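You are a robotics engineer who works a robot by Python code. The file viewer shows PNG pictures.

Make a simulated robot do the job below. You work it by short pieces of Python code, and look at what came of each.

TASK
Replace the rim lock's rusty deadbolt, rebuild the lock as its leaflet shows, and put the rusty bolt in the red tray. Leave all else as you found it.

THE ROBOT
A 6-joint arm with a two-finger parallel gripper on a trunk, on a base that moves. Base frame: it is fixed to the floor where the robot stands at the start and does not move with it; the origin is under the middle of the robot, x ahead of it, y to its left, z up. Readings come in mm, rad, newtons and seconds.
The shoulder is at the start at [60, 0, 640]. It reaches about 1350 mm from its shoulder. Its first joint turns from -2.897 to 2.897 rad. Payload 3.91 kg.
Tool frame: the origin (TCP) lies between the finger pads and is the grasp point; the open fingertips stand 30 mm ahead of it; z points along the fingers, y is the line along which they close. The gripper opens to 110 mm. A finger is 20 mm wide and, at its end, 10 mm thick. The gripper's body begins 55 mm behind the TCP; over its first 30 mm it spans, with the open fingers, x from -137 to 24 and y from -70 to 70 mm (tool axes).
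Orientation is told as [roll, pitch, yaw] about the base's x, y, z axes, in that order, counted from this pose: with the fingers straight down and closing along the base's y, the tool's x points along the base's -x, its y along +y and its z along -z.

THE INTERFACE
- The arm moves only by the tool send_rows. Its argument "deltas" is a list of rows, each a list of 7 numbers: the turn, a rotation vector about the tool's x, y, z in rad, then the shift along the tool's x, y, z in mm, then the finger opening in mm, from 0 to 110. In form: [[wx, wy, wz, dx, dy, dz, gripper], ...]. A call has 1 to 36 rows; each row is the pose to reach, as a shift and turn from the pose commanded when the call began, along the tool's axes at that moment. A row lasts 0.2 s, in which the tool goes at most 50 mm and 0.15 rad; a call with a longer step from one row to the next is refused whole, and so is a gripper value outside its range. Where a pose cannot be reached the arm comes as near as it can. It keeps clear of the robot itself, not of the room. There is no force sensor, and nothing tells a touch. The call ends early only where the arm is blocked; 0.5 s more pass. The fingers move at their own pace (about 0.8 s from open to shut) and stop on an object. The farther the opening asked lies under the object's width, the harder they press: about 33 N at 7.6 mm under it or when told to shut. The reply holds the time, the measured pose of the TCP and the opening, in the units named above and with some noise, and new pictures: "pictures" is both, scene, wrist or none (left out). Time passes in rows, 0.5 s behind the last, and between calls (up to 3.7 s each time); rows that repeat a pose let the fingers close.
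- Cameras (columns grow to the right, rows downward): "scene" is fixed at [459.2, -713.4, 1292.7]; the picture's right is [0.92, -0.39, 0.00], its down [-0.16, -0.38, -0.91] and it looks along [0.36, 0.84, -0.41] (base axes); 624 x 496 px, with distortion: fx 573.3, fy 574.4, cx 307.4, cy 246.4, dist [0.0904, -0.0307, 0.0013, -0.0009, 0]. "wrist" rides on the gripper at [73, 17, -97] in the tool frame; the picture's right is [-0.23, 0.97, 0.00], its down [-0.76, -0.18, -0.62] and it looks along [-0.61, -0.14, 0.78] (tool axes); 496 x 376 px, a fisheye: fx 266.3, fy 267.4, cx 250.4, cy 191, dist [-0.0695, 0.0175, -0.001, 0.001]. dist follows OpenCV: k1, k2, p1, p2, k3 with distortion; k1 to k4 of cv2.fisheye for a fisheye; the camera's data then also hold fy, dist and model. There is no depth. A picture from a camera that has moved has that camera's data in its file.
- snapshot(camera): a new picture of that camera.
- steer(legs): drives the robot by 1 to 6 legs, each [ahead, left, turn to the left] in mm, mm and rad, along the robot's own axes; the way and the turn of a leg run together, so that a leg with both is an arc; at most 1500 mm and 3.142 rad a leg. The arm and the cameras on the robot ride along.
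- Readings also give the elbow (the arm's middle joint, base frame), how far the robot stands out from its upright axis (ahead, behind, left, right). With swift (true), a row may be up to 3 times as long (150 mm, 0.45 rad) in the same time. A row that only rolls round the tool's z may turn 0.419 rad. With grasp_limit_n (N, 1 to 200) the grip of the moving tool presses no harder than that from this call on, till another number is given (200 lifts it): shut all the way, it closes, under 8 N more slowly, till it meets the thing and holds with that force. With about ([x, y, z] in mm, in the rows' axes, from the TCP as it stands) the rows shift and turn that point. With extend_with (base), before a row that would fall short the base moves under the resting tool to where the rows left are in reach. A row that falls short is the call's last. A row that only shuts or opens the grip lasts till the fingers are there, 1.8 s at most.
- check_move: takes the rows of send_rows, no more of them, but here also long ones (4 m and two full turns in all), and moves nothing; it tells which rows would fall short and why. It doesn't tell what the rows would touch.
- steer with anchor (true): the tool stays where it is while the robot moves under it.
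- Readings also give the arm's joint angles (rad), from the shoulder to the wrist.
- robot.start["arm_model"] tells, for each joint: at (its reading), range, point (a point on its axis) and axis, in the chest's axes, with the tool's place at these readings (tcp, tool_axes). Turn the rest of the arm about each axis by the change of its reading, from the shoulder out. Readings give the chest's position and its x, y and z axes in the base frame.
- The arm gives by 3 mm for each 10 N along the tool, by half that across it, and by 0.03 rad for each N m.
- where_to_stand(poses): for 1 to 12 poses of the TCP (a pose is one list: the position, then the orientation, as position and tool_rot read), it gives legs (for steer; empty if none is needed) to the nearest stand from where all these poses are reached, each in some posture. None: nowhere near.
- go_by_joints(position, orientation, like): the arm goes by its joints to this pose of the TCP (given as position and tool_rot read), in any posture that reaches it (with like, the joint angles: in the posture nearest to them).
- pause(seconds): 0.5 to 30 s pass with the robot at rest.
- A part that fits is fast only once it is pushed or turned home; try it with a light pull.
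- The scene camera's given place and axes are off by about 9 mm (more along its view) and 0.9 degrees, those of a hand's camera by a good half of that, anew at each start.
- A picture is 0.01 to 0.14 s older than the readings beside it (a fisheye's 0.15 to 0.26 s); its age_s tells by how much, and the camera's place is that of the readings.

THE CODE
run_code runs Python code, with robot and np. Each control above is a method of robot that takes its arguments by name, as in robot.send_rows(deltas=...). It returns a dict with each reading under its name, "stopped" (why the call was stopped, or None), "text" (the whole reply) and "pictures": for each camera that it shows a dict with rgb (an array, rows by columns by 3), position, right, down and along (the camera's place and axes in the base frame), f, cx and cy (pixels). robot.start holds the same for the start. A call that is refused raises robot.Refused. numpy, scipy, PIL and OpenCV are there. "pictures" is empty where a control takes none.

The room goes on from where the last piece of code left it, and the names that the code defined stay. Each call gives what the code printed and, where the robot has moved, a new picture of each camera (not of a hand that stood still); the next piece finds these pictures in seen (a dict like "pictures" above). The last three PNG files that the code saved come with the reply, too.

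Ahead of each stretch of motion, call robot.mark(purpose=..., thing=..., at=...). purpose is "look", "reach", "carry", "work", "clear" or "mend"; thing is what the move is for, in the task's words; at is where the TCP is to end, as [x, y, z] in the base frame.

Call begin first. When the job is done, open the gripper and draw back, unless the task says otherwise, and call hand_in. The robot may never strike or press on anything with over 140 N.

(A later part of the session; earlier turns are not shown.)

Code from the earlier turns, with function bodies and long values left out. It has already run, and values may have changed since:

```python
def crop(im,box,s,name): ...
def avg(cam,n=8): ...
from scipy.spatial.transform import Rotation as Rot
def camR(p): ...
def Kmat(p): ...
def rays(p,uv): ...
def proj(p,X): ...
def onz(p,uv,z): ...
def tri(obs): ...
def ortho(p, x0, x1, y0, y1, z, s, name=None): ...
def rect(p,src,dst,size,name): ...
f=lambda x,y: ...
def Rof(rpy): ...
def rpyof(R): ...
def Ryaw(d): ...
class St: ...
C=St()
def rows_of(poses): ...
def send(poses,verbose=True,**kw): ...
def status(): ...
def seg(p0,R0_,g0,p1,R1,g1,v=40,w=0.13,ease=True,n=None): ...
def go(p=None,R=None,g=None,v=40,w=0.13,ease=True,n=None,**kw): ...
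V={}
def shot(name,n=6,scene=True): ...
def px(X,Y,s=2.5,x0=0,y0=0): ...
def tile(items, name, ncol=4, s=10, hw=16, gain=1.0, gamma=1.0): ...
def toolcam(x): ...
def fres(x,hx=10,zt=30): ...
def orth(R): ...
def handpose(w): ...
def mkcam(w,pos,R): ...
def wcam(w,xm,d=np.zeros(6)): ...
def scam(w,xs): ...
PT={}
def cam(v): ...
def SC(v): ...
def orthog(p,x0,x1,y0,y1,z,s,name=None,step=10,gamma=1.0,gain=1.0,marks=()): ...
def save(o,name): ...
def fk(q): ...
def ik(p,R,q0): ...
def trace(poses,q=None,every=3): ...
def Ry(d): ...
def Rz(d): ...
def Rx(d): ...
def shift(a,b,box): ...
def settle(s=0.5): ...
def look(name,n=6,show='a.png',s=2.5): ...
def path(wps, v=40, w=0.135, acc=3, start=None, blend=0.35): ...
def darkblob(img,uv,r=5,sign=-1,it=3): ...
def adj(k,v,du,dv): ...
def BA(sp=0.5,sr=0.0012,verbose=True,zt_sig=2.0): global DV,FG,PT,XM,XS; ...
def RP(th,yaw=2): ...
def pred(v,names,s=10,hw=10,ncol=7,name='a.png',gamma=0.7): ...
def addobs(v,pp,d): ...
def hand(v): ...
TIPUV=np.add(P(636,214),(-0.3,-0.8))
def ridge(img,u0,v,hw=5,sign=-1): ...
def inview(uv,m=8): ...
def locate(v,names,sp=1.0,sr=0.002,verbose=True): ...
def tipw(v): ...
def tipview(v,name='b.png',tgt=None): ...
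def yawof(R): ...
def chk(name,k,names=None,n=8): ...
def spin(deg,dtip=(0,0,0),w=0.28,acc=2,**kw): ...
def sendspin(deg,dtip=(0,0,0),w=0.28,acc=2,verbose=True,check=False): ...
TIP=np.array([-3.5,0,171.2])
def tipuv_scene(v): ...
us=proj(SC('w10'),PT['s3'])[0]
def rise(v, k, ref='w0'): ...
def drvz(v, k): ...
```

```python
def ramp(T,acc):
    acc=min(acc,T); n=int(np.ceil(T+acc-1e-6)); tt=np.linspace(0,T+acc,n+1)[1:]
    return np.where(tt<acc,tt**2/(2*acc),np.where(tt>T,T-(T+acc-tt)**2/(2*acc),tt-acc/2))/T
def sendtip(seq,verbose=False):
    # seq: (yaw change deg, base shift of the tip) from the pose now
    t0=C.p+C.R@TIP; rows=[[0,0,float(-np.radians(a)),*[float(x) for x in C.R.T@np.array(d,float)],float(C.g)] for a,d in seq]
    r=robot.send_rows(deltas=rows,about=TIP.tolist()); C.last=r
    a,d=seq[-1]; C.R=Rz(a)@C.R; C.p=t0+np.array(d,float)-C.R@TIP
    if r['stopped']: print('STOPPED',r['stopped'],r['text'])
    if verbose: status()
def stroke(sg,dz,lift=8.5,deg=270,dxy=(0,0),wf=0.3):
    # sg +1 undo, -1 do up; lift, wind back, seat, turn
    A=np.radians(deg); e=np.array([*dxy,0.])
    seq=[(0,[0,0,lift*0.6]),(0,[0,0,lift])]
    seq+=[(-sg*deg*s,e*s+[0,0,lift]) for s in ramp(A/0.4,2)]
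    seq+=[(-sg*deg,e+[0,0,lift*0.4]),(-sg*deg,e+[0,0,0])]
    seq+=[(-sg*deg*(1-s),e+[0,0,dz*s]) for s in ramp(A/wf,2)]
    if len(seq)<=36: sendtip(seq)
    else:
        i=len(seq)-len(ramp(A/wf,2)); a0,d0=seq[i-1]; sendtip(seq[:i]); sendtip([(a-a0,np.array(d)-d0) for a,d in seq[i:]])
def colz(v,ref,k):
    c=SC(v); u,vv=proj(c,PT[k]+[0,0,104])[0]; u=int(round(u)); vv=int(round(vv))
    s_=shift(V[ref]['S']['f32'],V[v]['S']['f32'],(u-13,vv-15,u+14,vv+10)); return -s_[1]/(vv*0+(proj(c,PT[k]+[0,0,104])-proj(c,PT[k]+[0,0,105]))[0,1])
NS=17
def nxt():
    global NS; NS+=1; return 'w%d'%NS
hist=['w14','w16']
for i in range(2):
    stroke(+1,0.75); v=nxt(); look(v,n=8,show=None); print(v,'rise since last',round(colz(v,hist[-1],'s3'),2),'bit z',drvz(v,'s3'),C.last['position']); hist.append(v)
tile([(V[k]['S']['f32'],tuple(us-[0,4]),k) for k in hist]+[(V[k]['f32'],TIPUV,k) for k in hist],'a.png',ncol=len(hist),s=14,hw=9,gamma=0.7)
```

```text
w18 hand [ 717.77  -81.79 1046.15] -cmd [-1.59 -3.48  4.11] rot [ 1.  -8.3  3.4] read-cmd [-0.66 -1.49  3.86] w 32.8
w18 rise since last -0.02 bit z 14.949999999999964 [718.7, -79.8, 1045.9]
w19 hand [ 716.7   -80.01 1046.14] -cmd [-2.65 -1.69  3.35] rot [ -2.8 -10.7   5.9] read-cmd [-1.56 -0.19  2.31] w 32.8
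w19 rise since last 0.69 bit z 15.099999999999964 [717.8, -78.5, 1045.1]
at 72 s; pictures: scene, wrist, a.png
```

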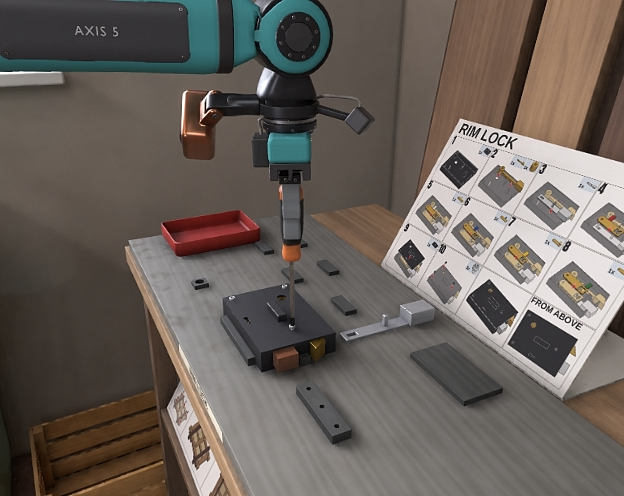

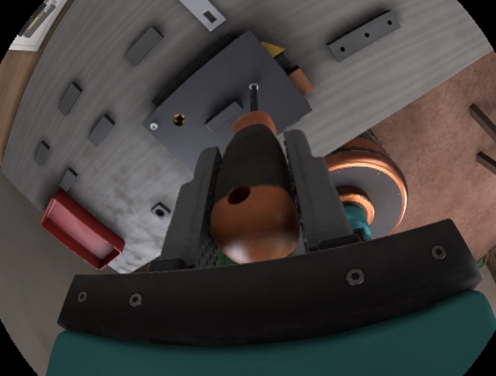

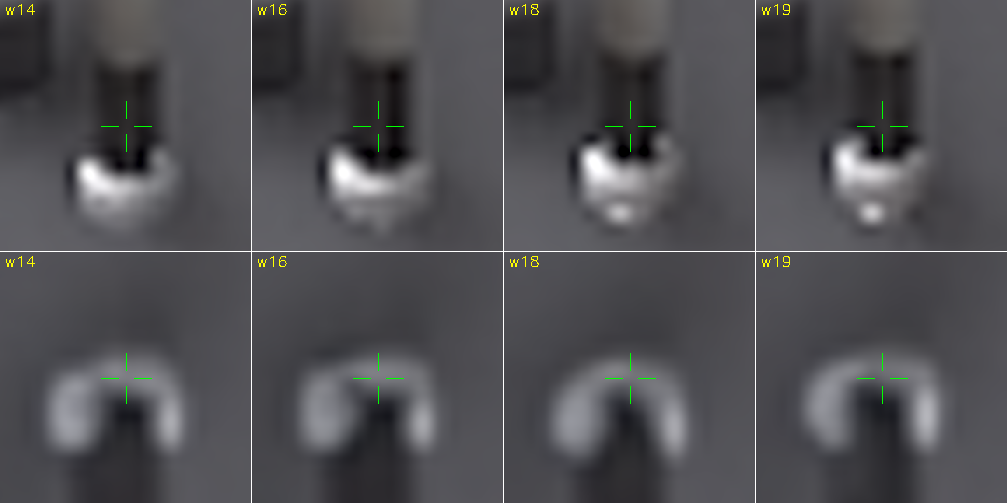

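```python
def bitz(v,k):
    c=SC(v); g=c['f32'][...,0]; us=proj(c,PT[k])[0]; u=int(round(us[0])); v0=int(round(us[1]))
    z0=drvz(v,k); vb=int(round(proj(c,PT[k]+[0,0,z0])[0][1]))
    sub=g[vb-5:vb+5,u-5:u+6]; prof=sub[:3].mean(0)-sub[-3:].mean(0); col=np.argmax(np.convolve(prof,np.ones(7),'valid'))
    pr=sub[:,col:col+7].mean(1); hi=pr[:3].mean(); lo=pr[-3:].mean(); vv=vb-2-0.5+((pr[3:-3]-lo)/(hi-lo)).sum()
    zs=np.arange(5,40,0.02); return round(float(zs[np.argmin(np.abs(proj(c,PT[k]+np.outer(zs,[0,0,1]))[:,1]-vv))]),2)
print([bitz(v,'s3') for v in ['w12','w13']+hist])
def strokes(k,n,sg=1,dz=0.45,**kw):
    for i in range(n):
        stroke(sg,sg*dz,**kw); v=nxt(); settle(); shot(v,n=8); print(v,'bit z',bitz(v,k),'read',C.last['position'],'defl',round(C.last['position'][2]-C.p[2],1),'q7',C.last['joint angles'][6],'yawerr',round(1e3*Rot.from_matrix(Rof(C.last['tool_rot'])@C.R.T).as_rotvec()[2])); hist.append(v)
    us=proj(SC(v),PT[k])[0]; h=hist[-6:]
    tile([(V[a]['S']['f32'],tuple(us-[0,4]),a) for a in h]+[(V[a]['f32'],TIPUV,a) for a in h],'a.png',ncol=len(h),s=12,hw=10,gamma=0.7)
strokes('s3',2,dz=0.3)
```

```text
[14.92, 14.18, 14.6, 15.06, 15.7, 16.02]
w20 bit z 16.4 read [719.5, -78.2, 1045.6] defl 2.5 q7 -2.861 yawerr 5
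w21 bit z 17.82 read [717.9, -79.4, 1048.2] defl 4.8 q7 -2.861 yawerr -1
at 88 s; pictures: scene, wrist, a.png
```

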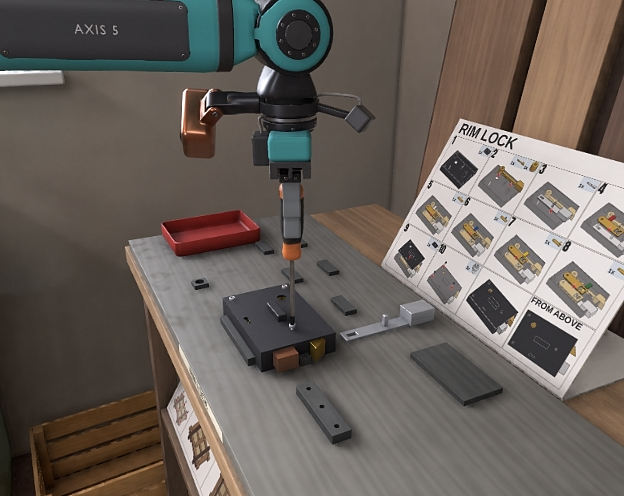

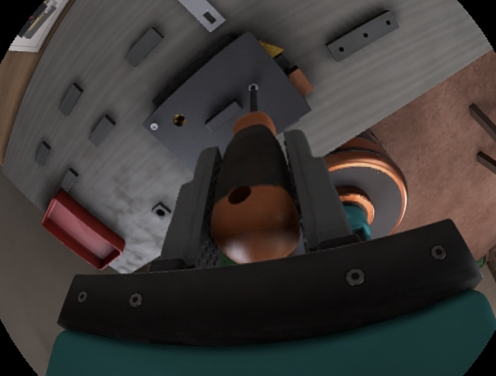

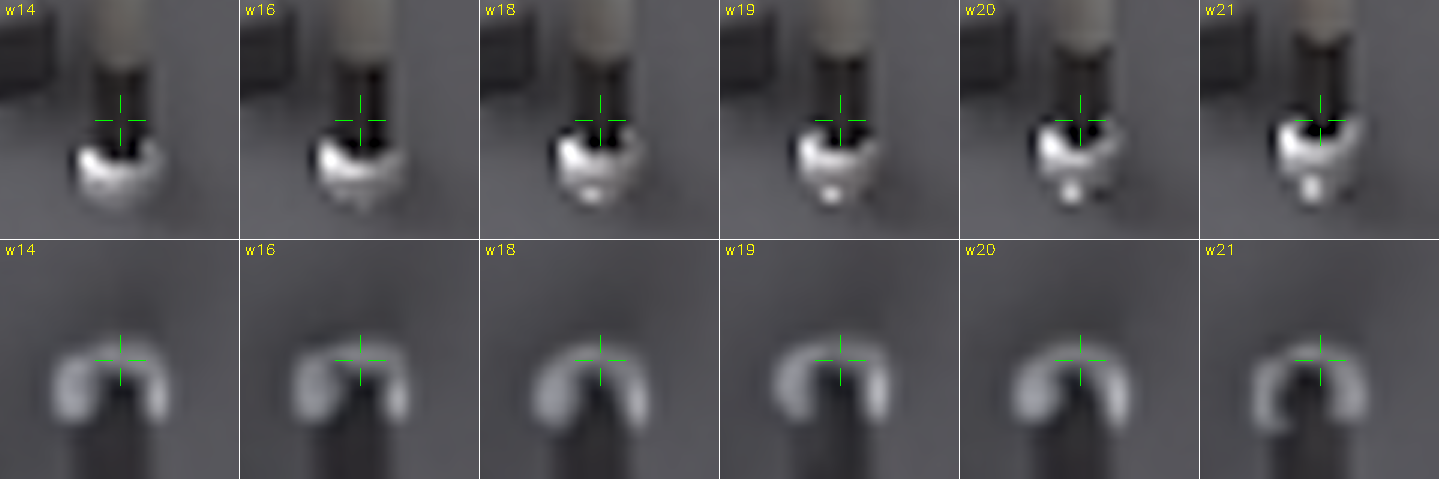

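```python
sendtip([(0,[0,0,6]),(0,[0,0,11])]); v=nxt(); look(v,n=12,show=None); hist.append(v)
h=['w0','w15','w19','w20','w21',v]
tile([(V[a]['S']['f32'],tuple(us-[0,4]),a) for a in h]+[(V[a]['f32'],TIPUV,a) for a in h],'a.png',ncol=len(h),s=12,hw=10,gamma=0.7)
print(rise(v,'s3'))
```

```text
w22 hand [ 717.42  -81.47 1057.61] -cmd [-1.93 -3.16  3.22] rot [ 0.1 -1.6  3.4] read-cmd [-0.36 -0.89  1.31] w 32.8
3.342330015970752
at 90 s; pictures: scene, wrist, a.png
```

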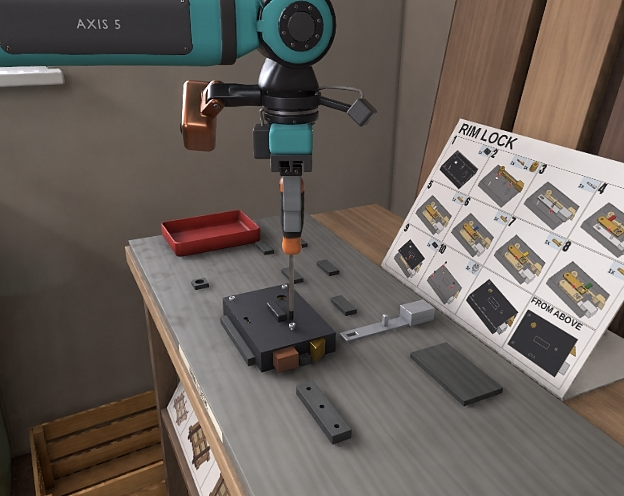

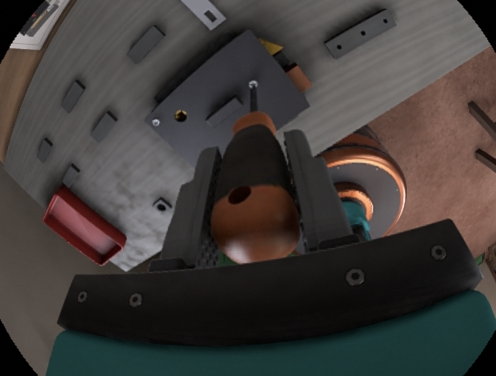

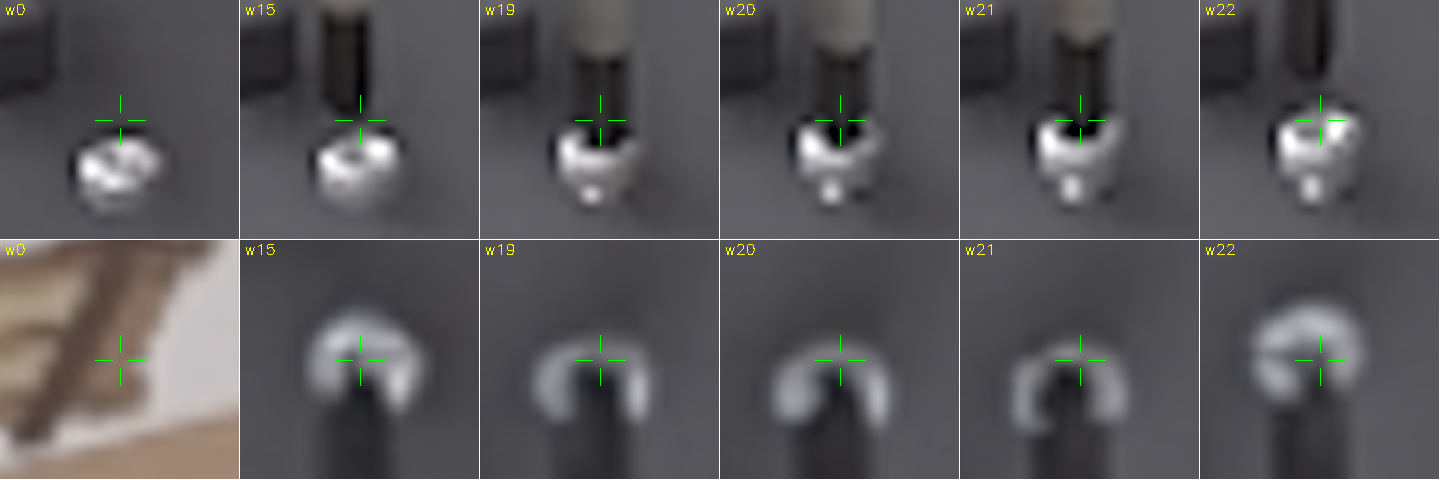

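```python
def stroke(sg,dz,lift=8.5,deg=270,dxy=(0,0),wf=0.3,up=0):
    A=np.radians(deg); e=np.array([*dxy,0.]); o=np.array([0,0,-up])
    seq=[] if up else [(0,[0,0,lift*0.6]),(0,[0,0,lift])]
    L=up or lift
    seq+=[(-sg*deg*s,e*s+[0,0,L]+o) for s in ramp(A/0.4,2)]
    seq+=[(-sg*deg,e+[0,0,L*0.4]+o),(-sg*deg,e+o)]
    fw=ramp(A/wf,2); seq+=[(-sg*deg*(1-s),e+[0,0,dz*s]+o) for s in fw]
    if len(seq)<=36: sendtip(seq)
    else:
        i=len(seq)-len(fw); a0,d0=seq[i-1]; sendtip(seq[:i]); sendtip([(a-a0,np.array(d)-d0) for a,d in seq[i:]])
strokes('s3',1,dz=0.6,up=11)
strokes('s3',1,dz=0.5)
```

```text
w23 bit z 17.4 read [719.1, -80.1, 1047.8] defl 3.8 q7 -2.864 yawerr 5
w24 bit z 17.52 read [719.3, -78.1, 1047.4] defl 2.9 q7 -2.861 yawerr 4
at 106 s; pictures: scene, wrist, a.png
```

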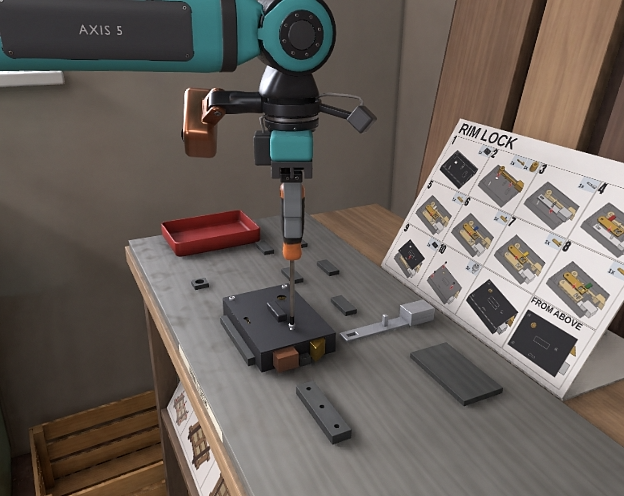

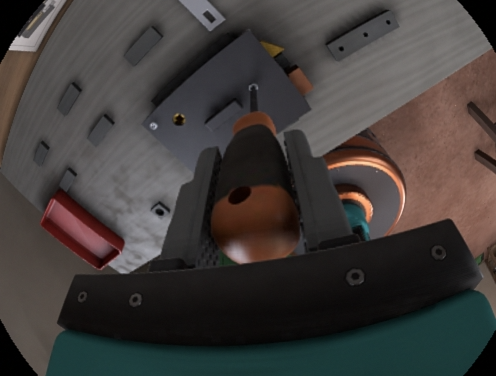

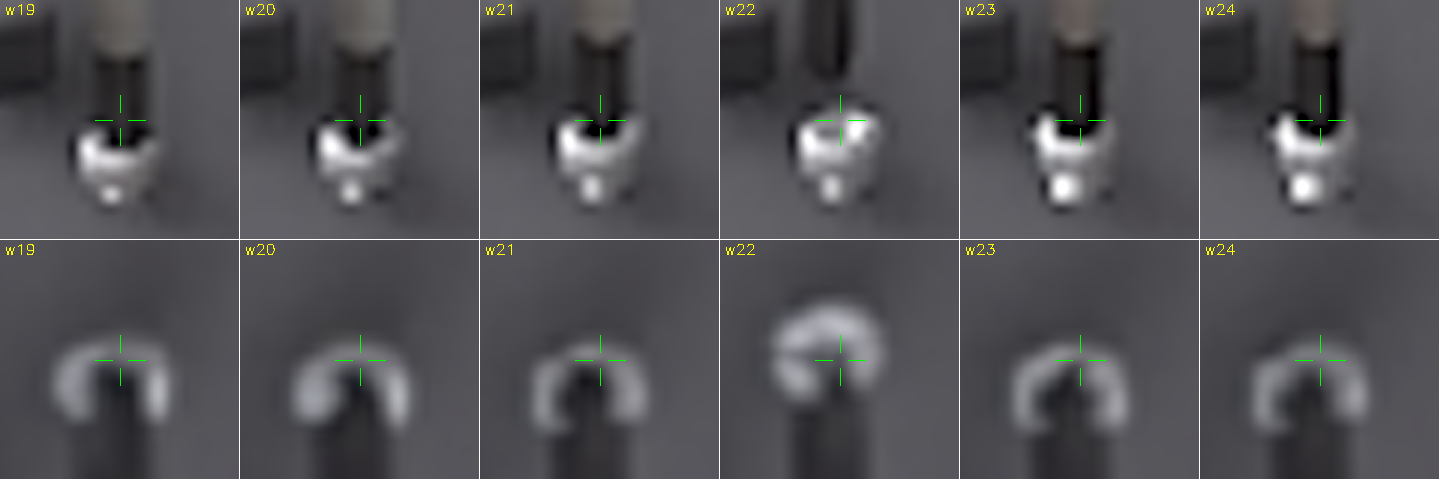

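```python
OFF=(C.p+C.R@TIP)-PT['s3']; print('offset of commanded tip',OFF,yawof(C.R))
def travel(k,yaw_to,dyaw,z,zc=897,off=None):
    t0=C.p+C.R@TIP; t1=np.array([*(PT[k][:2]+(OFF[:2] if off is None else off)),z])
    seq=[(0,[0,0,(zc-t0[2])*0.4]),(0,[0,0,(zc-t0[2])*0.9])]
    ss=ramp(max(abs(np.radians(dyaw))/0.36,np.linalg.norm((t1-t0)[:2])/25),2)
    for i,s in enumerate(ss):
        d=(t1-t0)*s; d[2]=zc-t0[2]; seq.append((dyaw*s,d))
    d=t1-t0; seq+=[(dyaw,[d[0],d[1],d[2]+(zc-z)*0.3]),(dyaw,d)]
    return seq
robot.mark(purpose='carry',thing='screwdriver to cover screw 2',at=[752,38,1050])
seq=travel('s2',-163,-320,878.5)
try: sendtip(seq,True)
except robot.Refused as e: print('refused',e)
```

```text
offset of commanded tip [ 0.75  2.3  -1.04] 157.0
refused row 4 steps farther than a row can; nothing moved
at 106 s; pictures: scene, wrist
```

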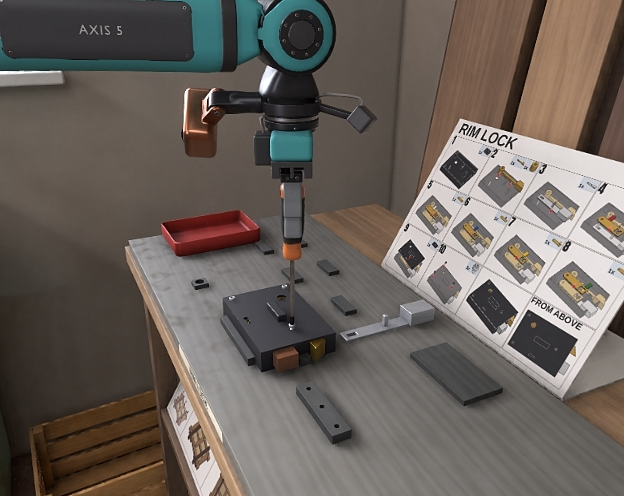

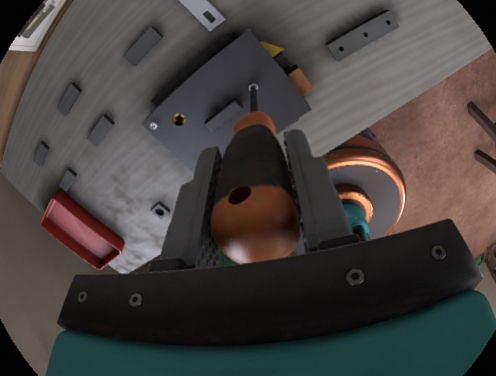

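```python
def sendtip(seq,verbose=False,**kw):
    t0=C.p+C.R@TIP; rows=[[0,0,float(-np.radians(a)),*[float(x) for x in C.R.T@np.array(d,float)],float(C.g)] for a,d in seq]
    r=robot.send_rows(deltas=rows,about=TIP.tolist(),**kw); C.last=r
    a,d=seq[-1]; C.R=Rz(a)@C.R; C.p=t0+np.array(d,float)-C.R@TIP
    if r['stopped']: print('STOPPED',r['stopped'],r['text'])
    if verbose: status()
def travel(k,dyaw,z,zc=897,off=None,w=0.3):
    t0=C.p+C.R@TIP; t1=np.array([*(PT[k][:2]+(OFF[:2] if off is None else off)),z])
    seq=[(0,[0,0,(zc-t0[2])*f]) for f in (0.3,0.75,1.0)]
    ss=ramp(max(abs(np.radians(dyaw))/w,np.linalg.norm((t1-t0)[:2])/25),2)
    for i,s in enumerate(ss):
        d=(t1-t0)*s; d[2]=zc-t0[2]; seq.append((dyaw*s,d))
    d=t1-t0; seq+=[(dyaw,[d[0],d[1],d[2]+(zc-z)*f]) for f in (0.55,0.15,0)]
    return seq
sendtip(travel('s2',-320,878.5),True,swift=True)
v=nxt(); chk(v,'s2',['s1','h1','h2','h3','ring'],n=10)
tile([(V[a]['S']['f32'],tuple(us-[0,4]),a) for a in ('w0','w22','w24',v)],'a.png',ncol=4,s=14,hw=10,gamma=0.7); print(rise(v,'s3'))
```

```text
t 111.3 cmd [ 753.19   39.42 1049.7 ] err [-1.69 -1.72  1.6 ] rerr(mrad) [1.9 0.6 4.9] w 32.8 q [-0.054, 0.162, 0.0, 1.417, 0.002, 1.562, 2.894]
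w25 hand [ 751.13   36.73 1052.64] -cmd [-2.06 -2.68  2.94] rot [1.8 4.8 8.3] read-cmd [-1.79 -1.82  1.5 ] w 32.8
locate [ 0.21 -0.24  0.45] [-0.29 -0.02  0.31] {'h1': [0.1, -0.1], 'h2': [0.1, -0.1], 'h3': [-0.1, 0.2], 'ring': [-0.0, 0.0]}
tip-screw [-1.91 -0.4   7.56] read [751.4, 37.6, 1051.2] yaw -163.0 q7 2.894
2.7887267951881203
at 112 s; pictures: scene, wrist, b.png, a.png
```

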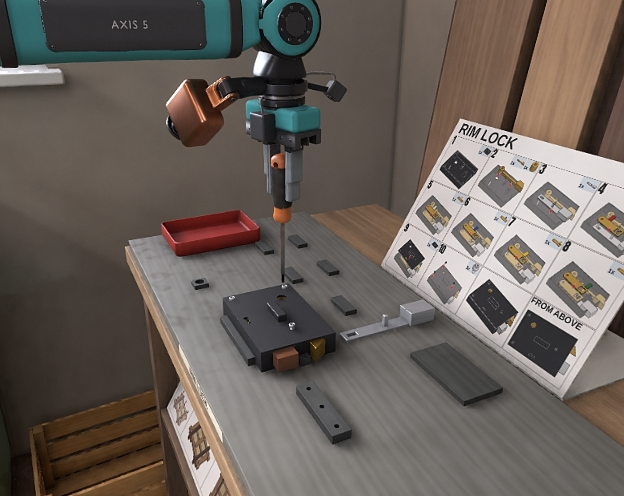

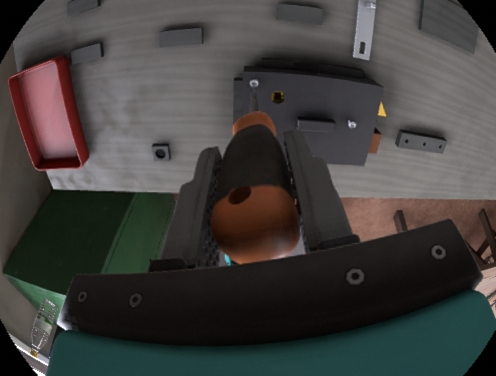

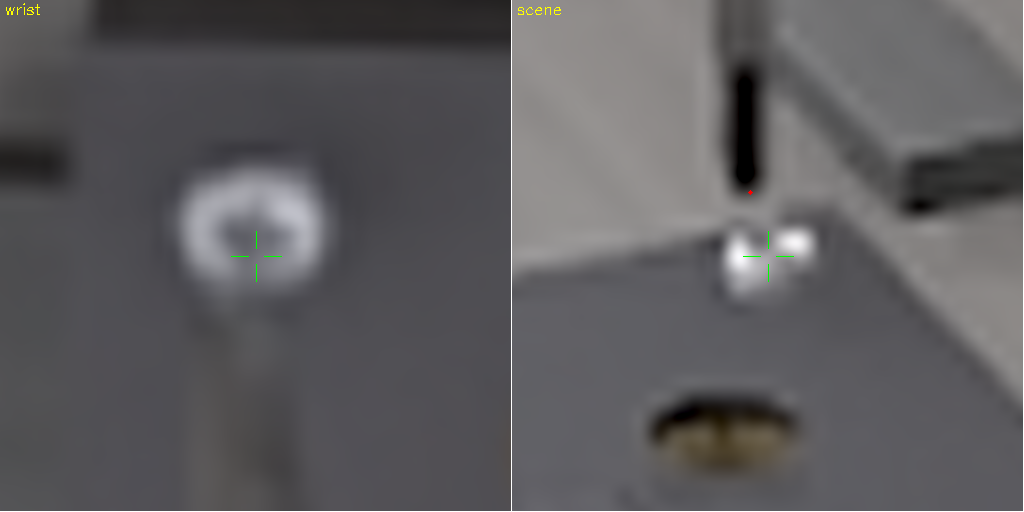

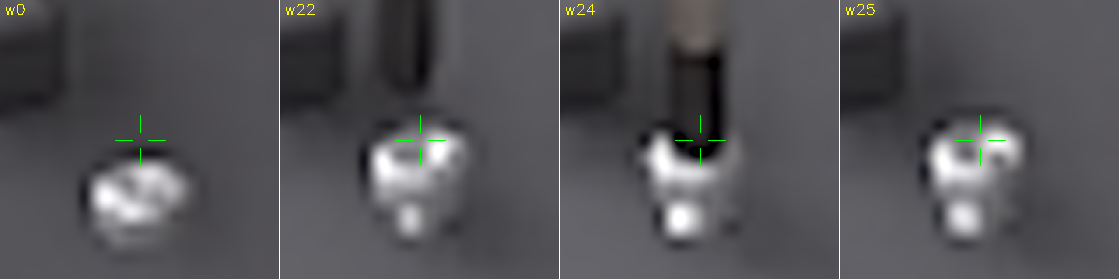

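```python
robot.mark(purpose='work',thing='cover screw 2 (undo)',at=[755,40,1040])
sendtip([(0,[1.6,0.2,-3]),(0,[2.0,0.2,-6.5]),(0,[2.0,0.2,-10])],True)
v=nxt(); chk(v,'s2',['h1','h2','h3','ring'],n=10); hist=[v]; print(bitz(v,'s2'))
```

```text
t 112.7 cmd [ 755.19   39.62 1039.7 ] err [-1.09 -1.52  4.4 ] rerr(mrad) [-5.1 -0.5 -4.1] w 32.8 q [-0.058, 0.166, 0.0, 1.426, -0.005, 1.548, 2.906]
w26 hand [ 754.88   35.84 1044.28] -cmd [-0.32 -3.78  4.58] rot [-5.   0.7 -0.6] read-cmd [-1.09 -1.62  4.4 ] w 32.8
locate [-0.9   0.71  1.51] [-0.29  0.8  -1.37] {'h1': [-0.1, 0.0], 'h2': [0.0, 0.1], 'h3': [0.2, 0.1], 'ring': [-0.1, -0.0]}
tip-screw [ 1.27 -1.47  0.24] read [754.1, 38.0, 1044.1] yaw -163.0 q7 2.904
31.84
at 113 s; pictures: scene, wrist, b.png
```

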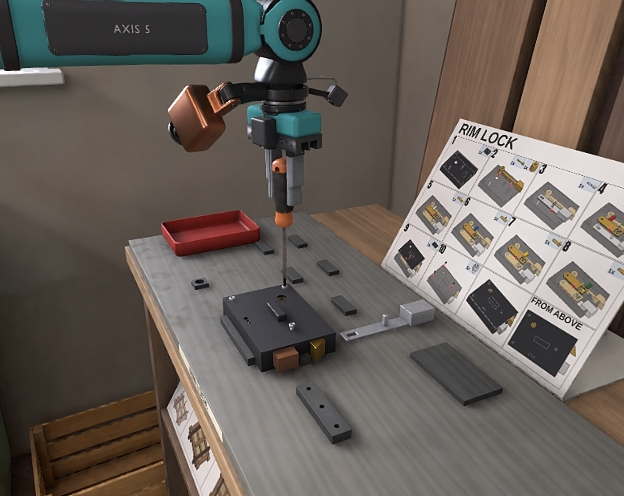

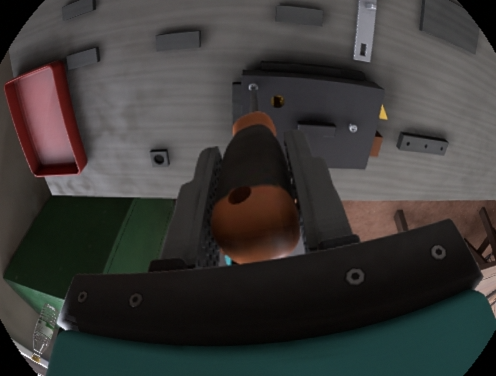

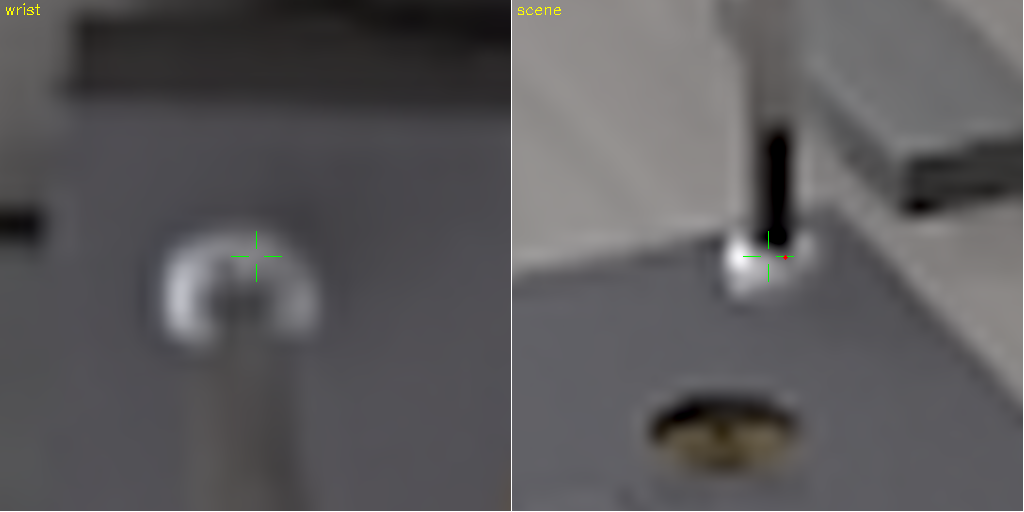

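```python
def bitz(v,k,zr=(9,24)):
    c=SC(v); g=c['f32'][...,0]; a=proj(c,PT[k]+[0,0,zr[1]])[0]; b=proj(c,PT[k]+[0,0,zr[0]])[0]; u=int(round(b[0])); va,vb=int(round(a[1])),int(round(b[1]))
    sub=g[va:vb+1,u-4:u+5]; col=np.argmin(np.convolve(sub[-3:].mean(0),np.ones(2),'valid')); pr=sub[:,col:col+2].mean(1)
    i=np.argmin(np.convolve(pr,[1,0,-1],'same')[1:-1])+1; vb=va+i
    pr=g[vb-4:vb+5,u-4+col:u-2+col].mean(1); hi=pr[:2].mean(); lo=pr[-2:].mean(); vv=vb-2.5+((pr[2:-2]-lo)/(hi-lo)).sum()
    zs=np.arange(5,40,0.02); return round(float(zs[np.argmin(np.abs(proj(c,PT[k]+np.outer(zs,[0,0,1]))[:,1]-vv))]),2)
print([bitz(a,'s3') for a in ['w12','w13','w14','w16','w18','w19','w20','w21','w23','w24']],bitz(v,'s2'))
sendtip([(330*s,np.array([-0.7,0.2,0.6])*s) for s in ramp(np.radians(330)/0.28,2)])
v=nxt(); settle(); shot(v,8); hist.append(v); print(v,bitz(v,'s2'),C.last['position'],C.last['joint angles'])
strokes('s2',2,dz=0.5)
```

```text
[14.28, 13.52, 14.5, 14.4, 14.82, 15.46, 16.32, 17.34, 16.96, 17.06] 14.58
w27 14.3 [754.4, 37.3, 1042.9] [-0.058, 0.166, 0.0, 1.426, -0.012, 1.548, -2.857]
w28 bit z 14.84 read [755.3, 36.8, 1045.2] defl 4.4 q7 -2.862 yawerr 1
w29 bit z 17.96 read [754.4, 37.1, 1048.5] defl 7.2 q7 -2.857 yawerr -3
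at 135 s; pictures: scene, wrist, a.png
```

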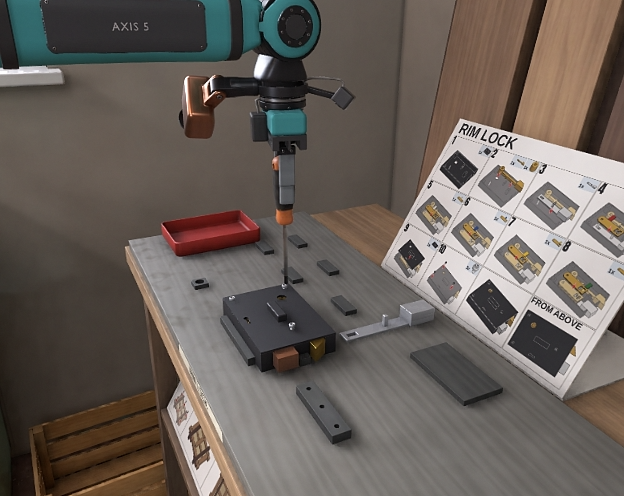

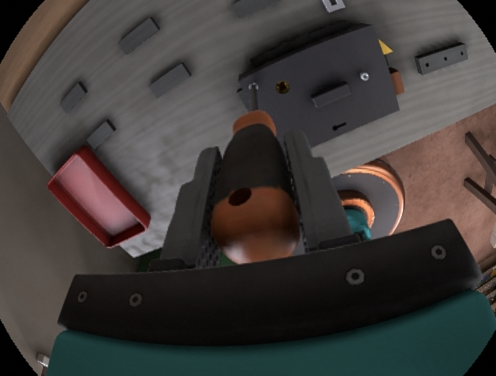

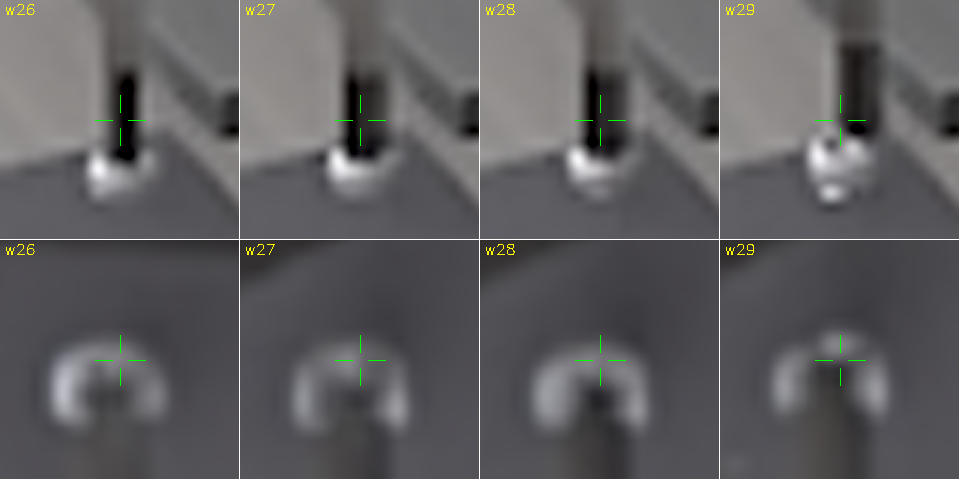

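```python
TIP=np.array([-4.4,-0.7,171.2])
print('cmd tip - screw',C.p+C.R@TIP-PT['s2'])
def windback(sg,lift=10,deg=270,dxy=(0,0)):
    e=np.array([*dxy,0.]); sendtip([(0,[0,0,lift*0.6]),(0,[0,0,lift])]+[(-sg*deg*s,e*s+[0,0,lift]) for s in ramp(np.radians(deg)/0.4,2)])
windback(+1,10.5); v=nxt(); chk(v,'s2',['s1','h1','h2','h3','ring'],n=10); print('cmd tip - screw',C.p+C.R@TIP-PT['s2'], rise(v,'s2'))
```

```text
cmd tip - screw [ 1.33  3.59 -4.26]
w30 hand [ 751.63   41.96 1052.46] -cmd [-0.47 -1.85  0.66] rot [1.9 2.9 2.9] read-cmd [ 0.3  -1.01  0.5 ] w 32.8
locate [1.06 0.8  0.98] [ 0.18 -0.5   1.77] {'s1': [-0.2, 0.1], 'h2': [0.3, -1.2], 'h3': [0.1, 0.7], 'ring': [-0.0, -0.1]}
tip-screw [1.53 2.89 7.89] read [752.4, 42.8, 1052.3] yaw -103.0 q7 1.857
cmd tip - screw [1.33 3.59 6.24] 1.2196849084395116
at 139 s; pictures: scene, wrist, b.png
```

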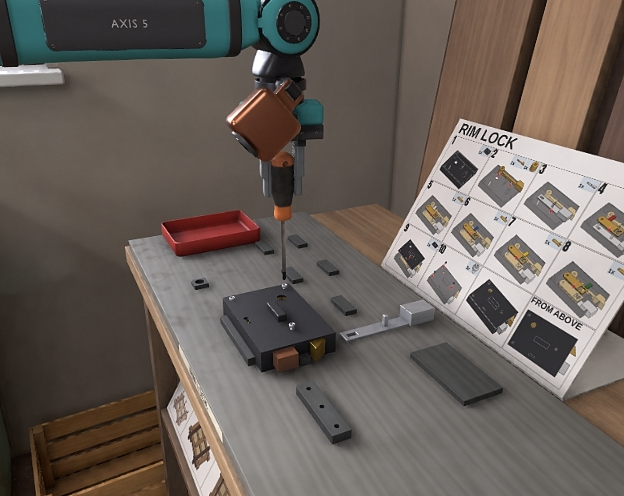

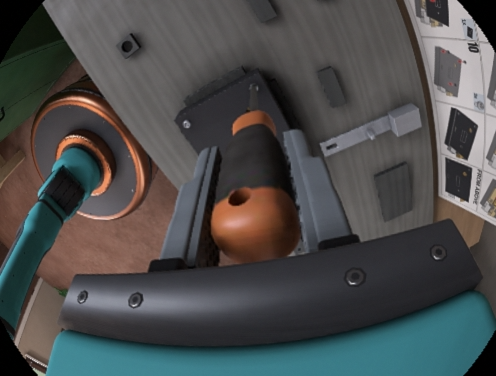

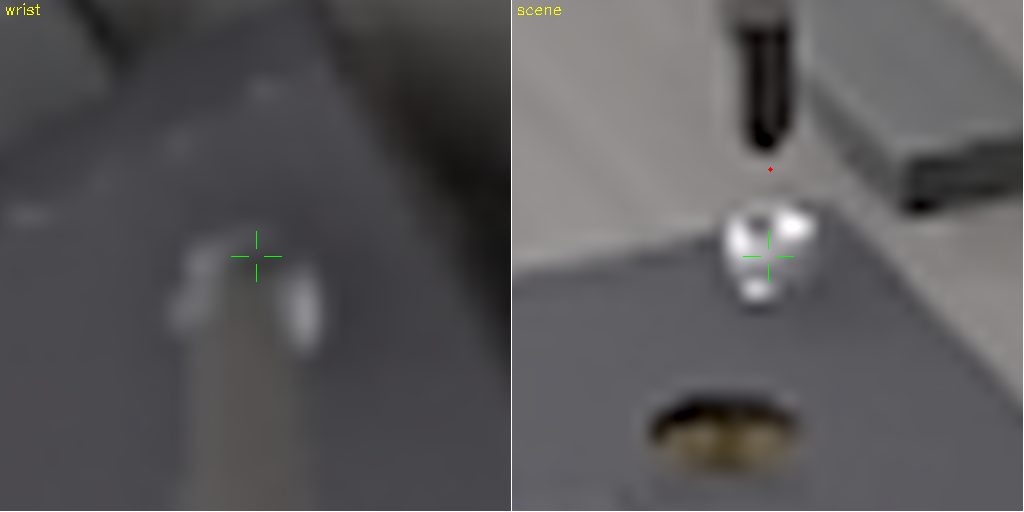

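```python
def drvfeat(v):
    f=V[v]['f32']; o=(f[...,0]-f[...,2])/(f.sum(2)+30)   # orangeness
    out=[]
    for (u0,u1) in ((240,247),(260,268)):
        pr=o[103:124,u0:u1].mean(1); hi=pr.max(); lo=np.median(pr[:3]); i=np.where(pr>(hi+lo)/2)[0][0]
        out.append(103+i-1+((hi+lo)/2-pr[i-1])/(pr[i]-pr[i-1]))
    # rear edge of the black grip (orange cap begins), and collar sides
    pr=o[176:196,252:266].mean(1); hi=pr[-3:].mean(); lo=pr[:3].mean(); e=176+((hi-pr)/(hi-lo)).clip(0,1).sum()
    return np.mean(out),out[0]-out[1],e
for a in ['w9','w10','w11','w12','w13','w14','w15','w16','w18','w19','w20','w21','w22','w23','w24','w25','w26','w27','w28','w29','w30']:
    w=V[a]; e=Rot.from_matrix(w['read'][1]@w['cmd'][1].T).as_rotvec()*1e3
    print(a,np.array(drvfeat(a)),'yaw',round(yawof(w['cmd'][1])),'tilt',e.round(0),'read-cmd',w['read'][0]-w['cmd'][0])
tile([(V[a]['f32'],(254,145),a) for a in ('w10','w14','w25','w29','w30')],'a.png',ncol=5,s=2,hw=72,gamma=0.7)
```

```text
w9 [113.16   2.73 185.6 ] yaw -178 tilt [ 6. -1. -4.] read-cmd [-2.25  0.7   1.09]
w10 [113.57   2.85 185.31] yaw -163 tilt [-1. -7. -1.] read-cmd [-0.9 -1.9  1.1]
w11 [113.56   3.05 185.32] yaw -163 tilt [-1. -7. -1.] read-cmd [-0.05 -1.64  2.01]
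w12 [113.43   3.15 185.42] yaw -163 tilt [-6. -9. -1.] read-cmd [-0.65 -1.04  6.11]
w13 [112.9    2.76 184.44] yaw -63 tilt [-8. -5. -1.] read-cmd [-1.85 -1.07  4.41]
w14 [114.12   3.27 185.06] yaw 157 tilt [-2. -9. -0.] read-cmd [-0.66 -1.09  5.01]
w15 [113.32   2.09 185.1 ] yaw -113 tilt [ 3. -4.  5.] read-cmd [-1.6  -2.68  0.41]
w16 [113.99   3.21 185.17] yaw 157 tilt [-8. -8. -0.] read-cmd [-0.76  0.41  3.21]
w18 [114.29   3.31 184.86] yaw 157 tilt [-2. -9.  2.] read-cmd [-0.66 -1.49  3.86]
w19 [114.01   3.31 185.53] yaw 157 tilt [ -1. -12.   3.] read-cmd [-1.56 -0.19  2.31]
w20 [114.25   3.33 185.29] yaw 157 tilt [-8. -1.  5.] read-cmd [0.14 0.11 2.51]
w21 [114.39   3.04 185.27] yaw 157 tilt [ -6. -12.  -1.] read-cmd [-1.46 -1.09  4.81]
w22 [114.45   3.16 185.29] yaw 157 tilt [ 0. -2.  4.] read-cmd [-0.36 -0.89  1.31]
w23 [114.4    3.18 185.4 ] yaw 157 tilt [ 0. -2.  5.] read-cmd [-0.26 -1.79  3.81]
w24 [114.39   3.18 185.54] yaw 157 tilt [-7.  1.  4.] read-cmd [-0.06  0.21  2.91]
w25 [114.35   2.98 185.57] yaw -163 tilt [2. 1. 5.] read-cmd [-1.79 -1.82  1.5 ]
w26 [114.37   2.99 185.6 ] yaw -163 tilt [-5. -0. -4.] read-cmd [-1.09 -1.62  4.4 ]
w27 [114.56   3.18 185.76] yaw 167 tilt [-14.   0.   0.] read-cmd [-0.16 -0.71  2.6 ]
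w28 [114.63   3.21 185.9 ] yaw 167 tilt [-5.  0.  1.] read-cmd [ 0.74 -1.21  4.4 ]
w29 [113.26   3.14 187.5 ] yaw 167 tilt [-10.  -4.  -3.] read-cmd [-0.16 -0.91  7.2 ]
w30 [112.65   1.9  187.35] yaw -103 tilt [3. 2. 3.] read-cmd [ 0.3  -1.01  0.5 ]
at 139 s; pictures: a.png
```

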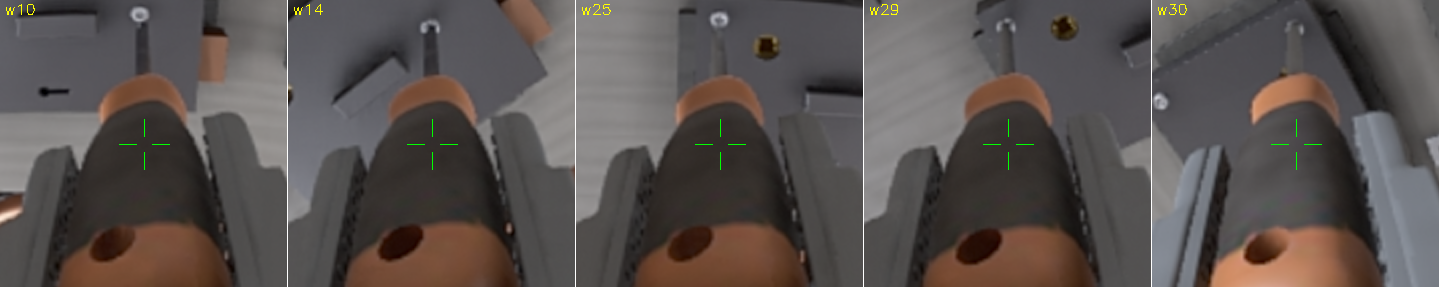

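```python
TIP=np.array([-1.4,-0.7,171.2])
def aim(v,k,up=0.0):
    # screw head's top centre against the bit, in the hand's x,y, from the wrist picture
    c=cam(v); t=tipw(v); return t-(PT[k]+[0,0,up])
sendtip([(0,[-1.3,-3.5,-1.5]),(0,[-2.1,-5.6,-3.5])])
v=nxt(); chk(v,'s2',['s1','ring'],n=10); print('cmd tip - screw',C.p+C.R@TIP-PT['s2'])
```

```text
w31 hand [ 749.     36.58 1050.39] -cmd [-0.99 -1.62  2.09] rot [0.9 1.7 2.3] read-cmd [ 0.3  -0.51 -0.  ] w 32.8
locate [ 0.79  0.41 -0.58] [ 0.22 -0.64 -0.09] {'s1': [0.0, -0.1], 'ring': [0.0, 0.0]}
tip-screw [-0.49 -0.12  4.26] read [750.3, 37.7, 1048.3] yaw -103.0 q7 1.848
cmd tip - screw [-0.1   0.91  2.74]
at 140 s; pictures: scene, wrist, b.png
```

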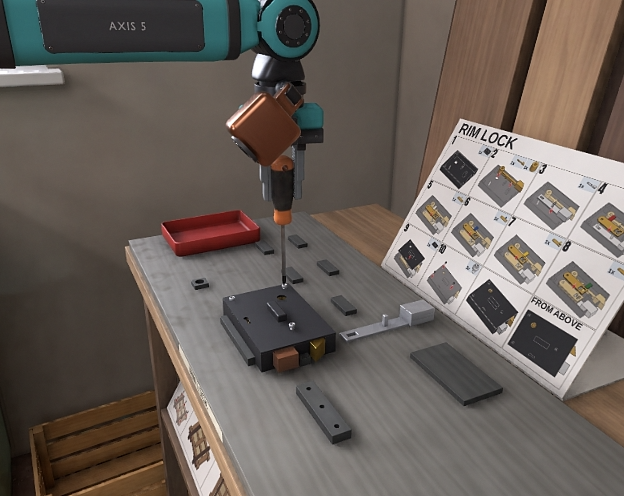

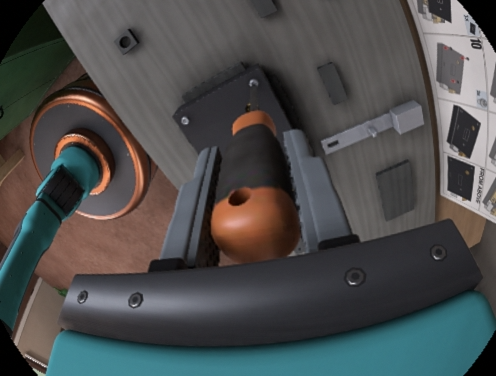

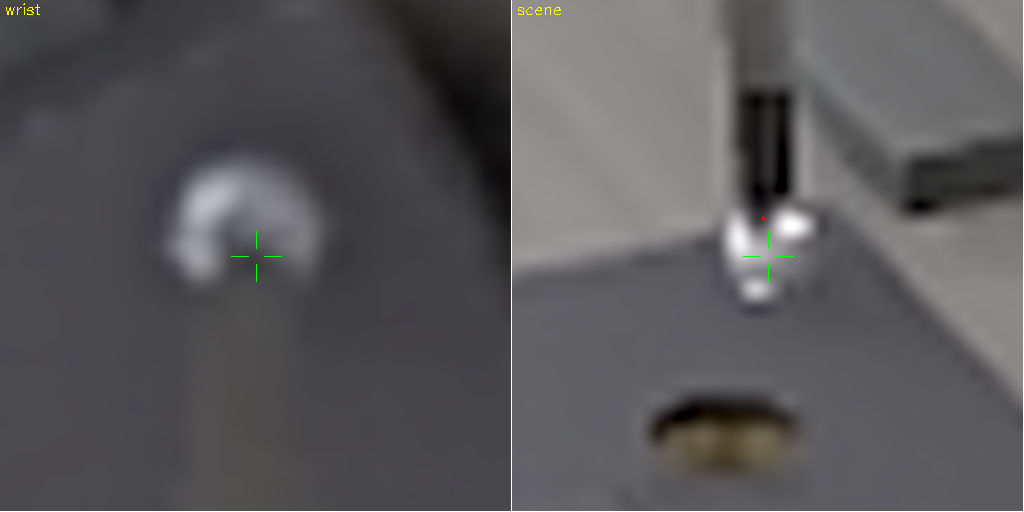

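```python
def seatturn(sg,zc,dz,deg=270,dxy=(0,0),wf=0.3):
    d=np.array([*dxy,zc-C.p[2]]); sendtip([(0,d*[1,1,0.55]),(0,d)]+[(sg*deg*s,d+[0,0,dz*s]) for s in ramp(np.radians(deg)/wf,2)])
def report(k):
    v=nxt(); settle(); shot(v,n=8); e=Rot.from_matrix(Rof(C.last['tool_rot'])@C.R.T).as_rotvec()*1e3
    print(v,'bit z',bitz(v,k),'read',C.last['position'],'read-cmd',np.array(C.last['position'])-C.p,'tilt',e.round(0),'q7',C.last['joint angles'][6],'drv',np.array(drvfeat(v))); hist.append(v)
    us=proj(SC(v),PT[k])[0]; h=hist[-6:]
    tile([(V[a]['S']['f32'],tuple(us-[0,4]),a) for a in h]+[(V[a]['f32'],TIPUV,a) for a in h],'a.png',ncol=len(h),s=12,hw=10,gamma=0.7)
def strokes(k,n,sg=1,dz=0.55,**kw):
    for i in range(n): stroke(sg,sg*dz,**kw); report(k)
seatturn(+1,1041.3,0.55,dxy=(0.2,0)); report('s2')
strokes('s2',1)
```

```text
w32 bit z 16.14 read [750.8, 35.2, 1045.0] read-cmd [ 0.39 -0.8   3.15] tilt [  6. -10.  -4.] q7 -2.861 drv [113.6    3.07 187.27]
w33 bit z 16.66 read [750.4, 35.8, 1046.0] read-cmd [-0.01 -0.2   3.6 ] tilt [  5. -11.   6.] q7 -2.868 drv [113.27   2.97 187.65]
at 154 s; pictures: scene, wrist, a.png
```

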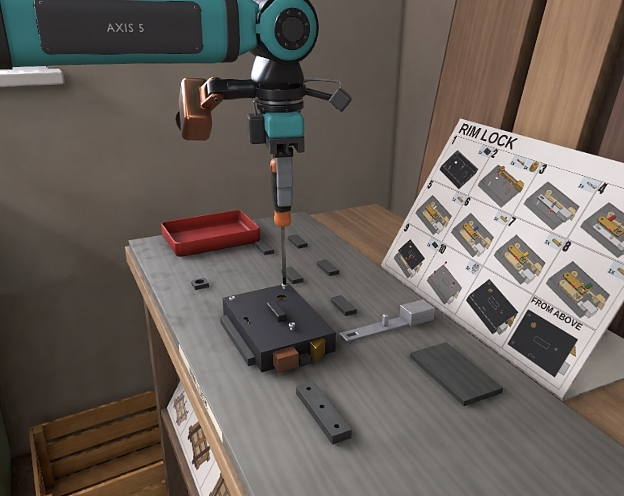

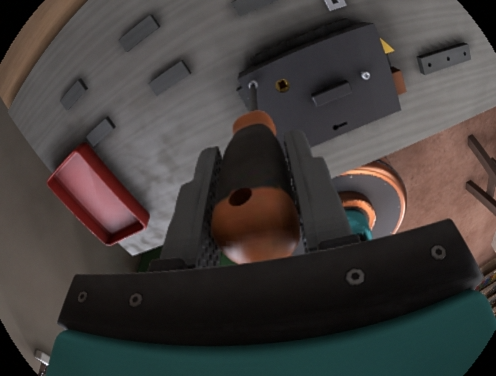

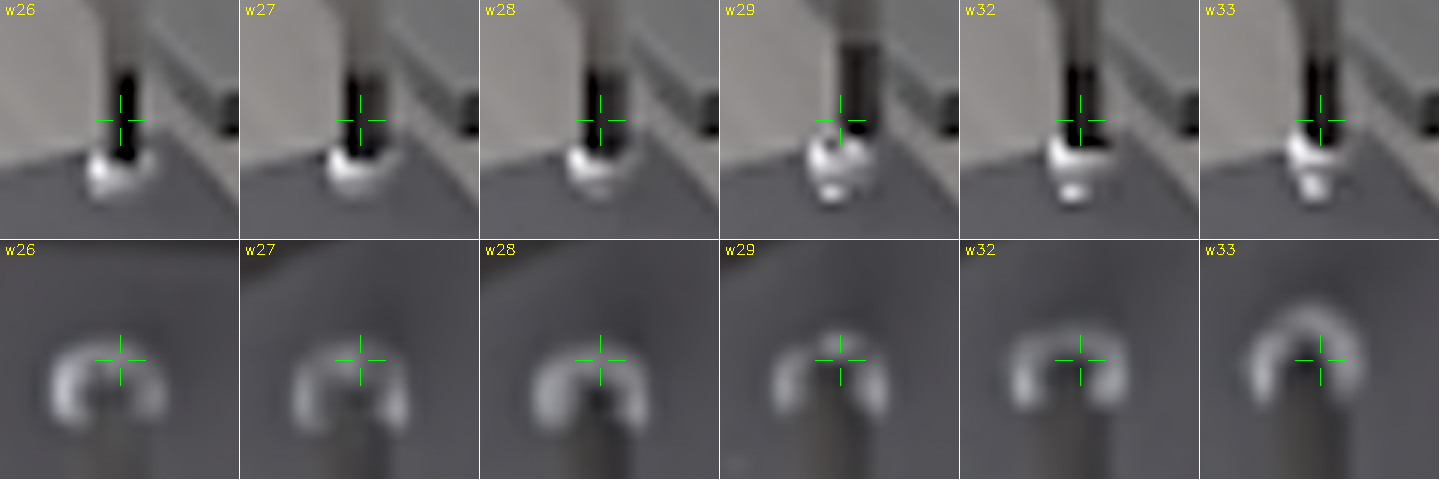

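```python
strokes('s2',1,dxy=(0.4,0.3))
```

```text
w34 bit z 17.0 read [750.9, 35.3, 1046.9] read-cmd [ 0.09 -1.    3.95] tilt [ 1. -3.  1.] q7 -2.864 drv [113.42   2.97 187.63]
at 162 s; pictures: scene, wrist, a.png
```

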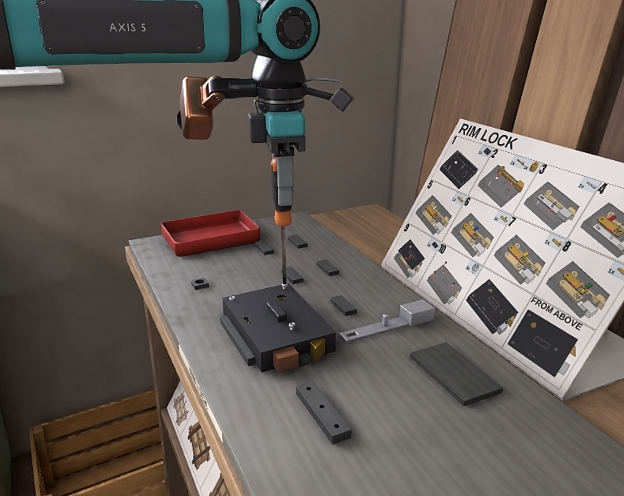

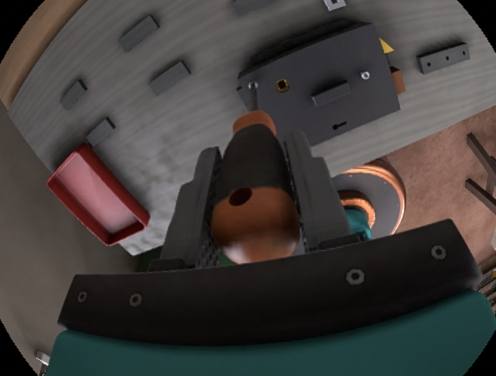

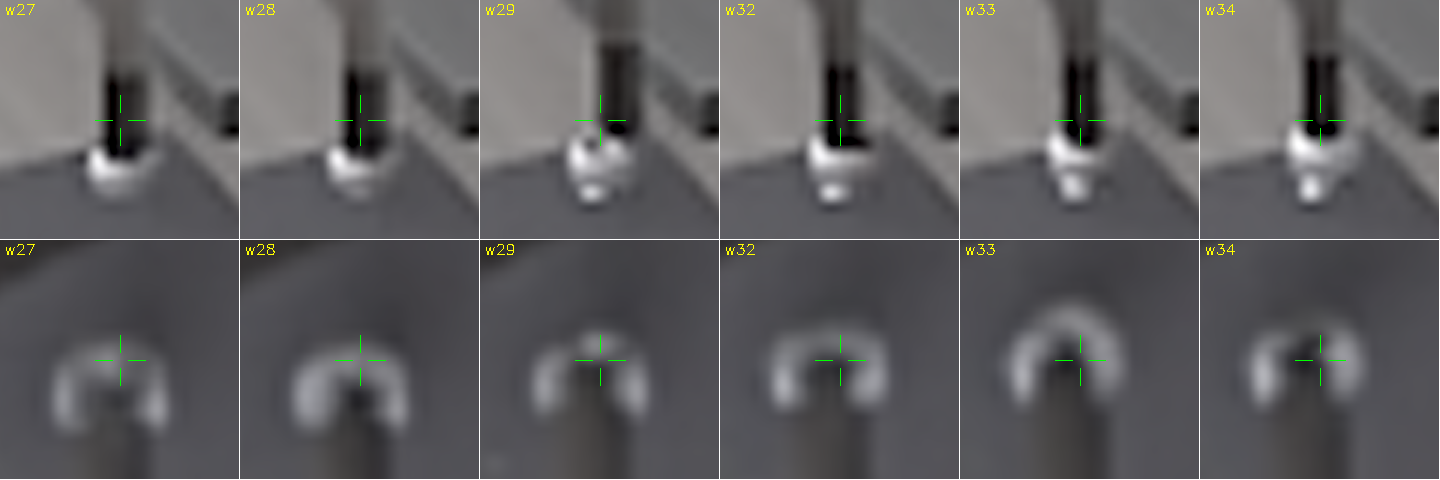

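```python
strokes('s2',1,dz=0.3)
```

```text
w35 bit z 16.82 read [749.7, 35.3, 1047.5] read-cmd [-1.11 -1.    4.25] tilt [  7. -12.   2.] q7 -2.868 drv [113.52   2.94 187.47]
at 170 s; pictures: scene, wrist, a.png
```

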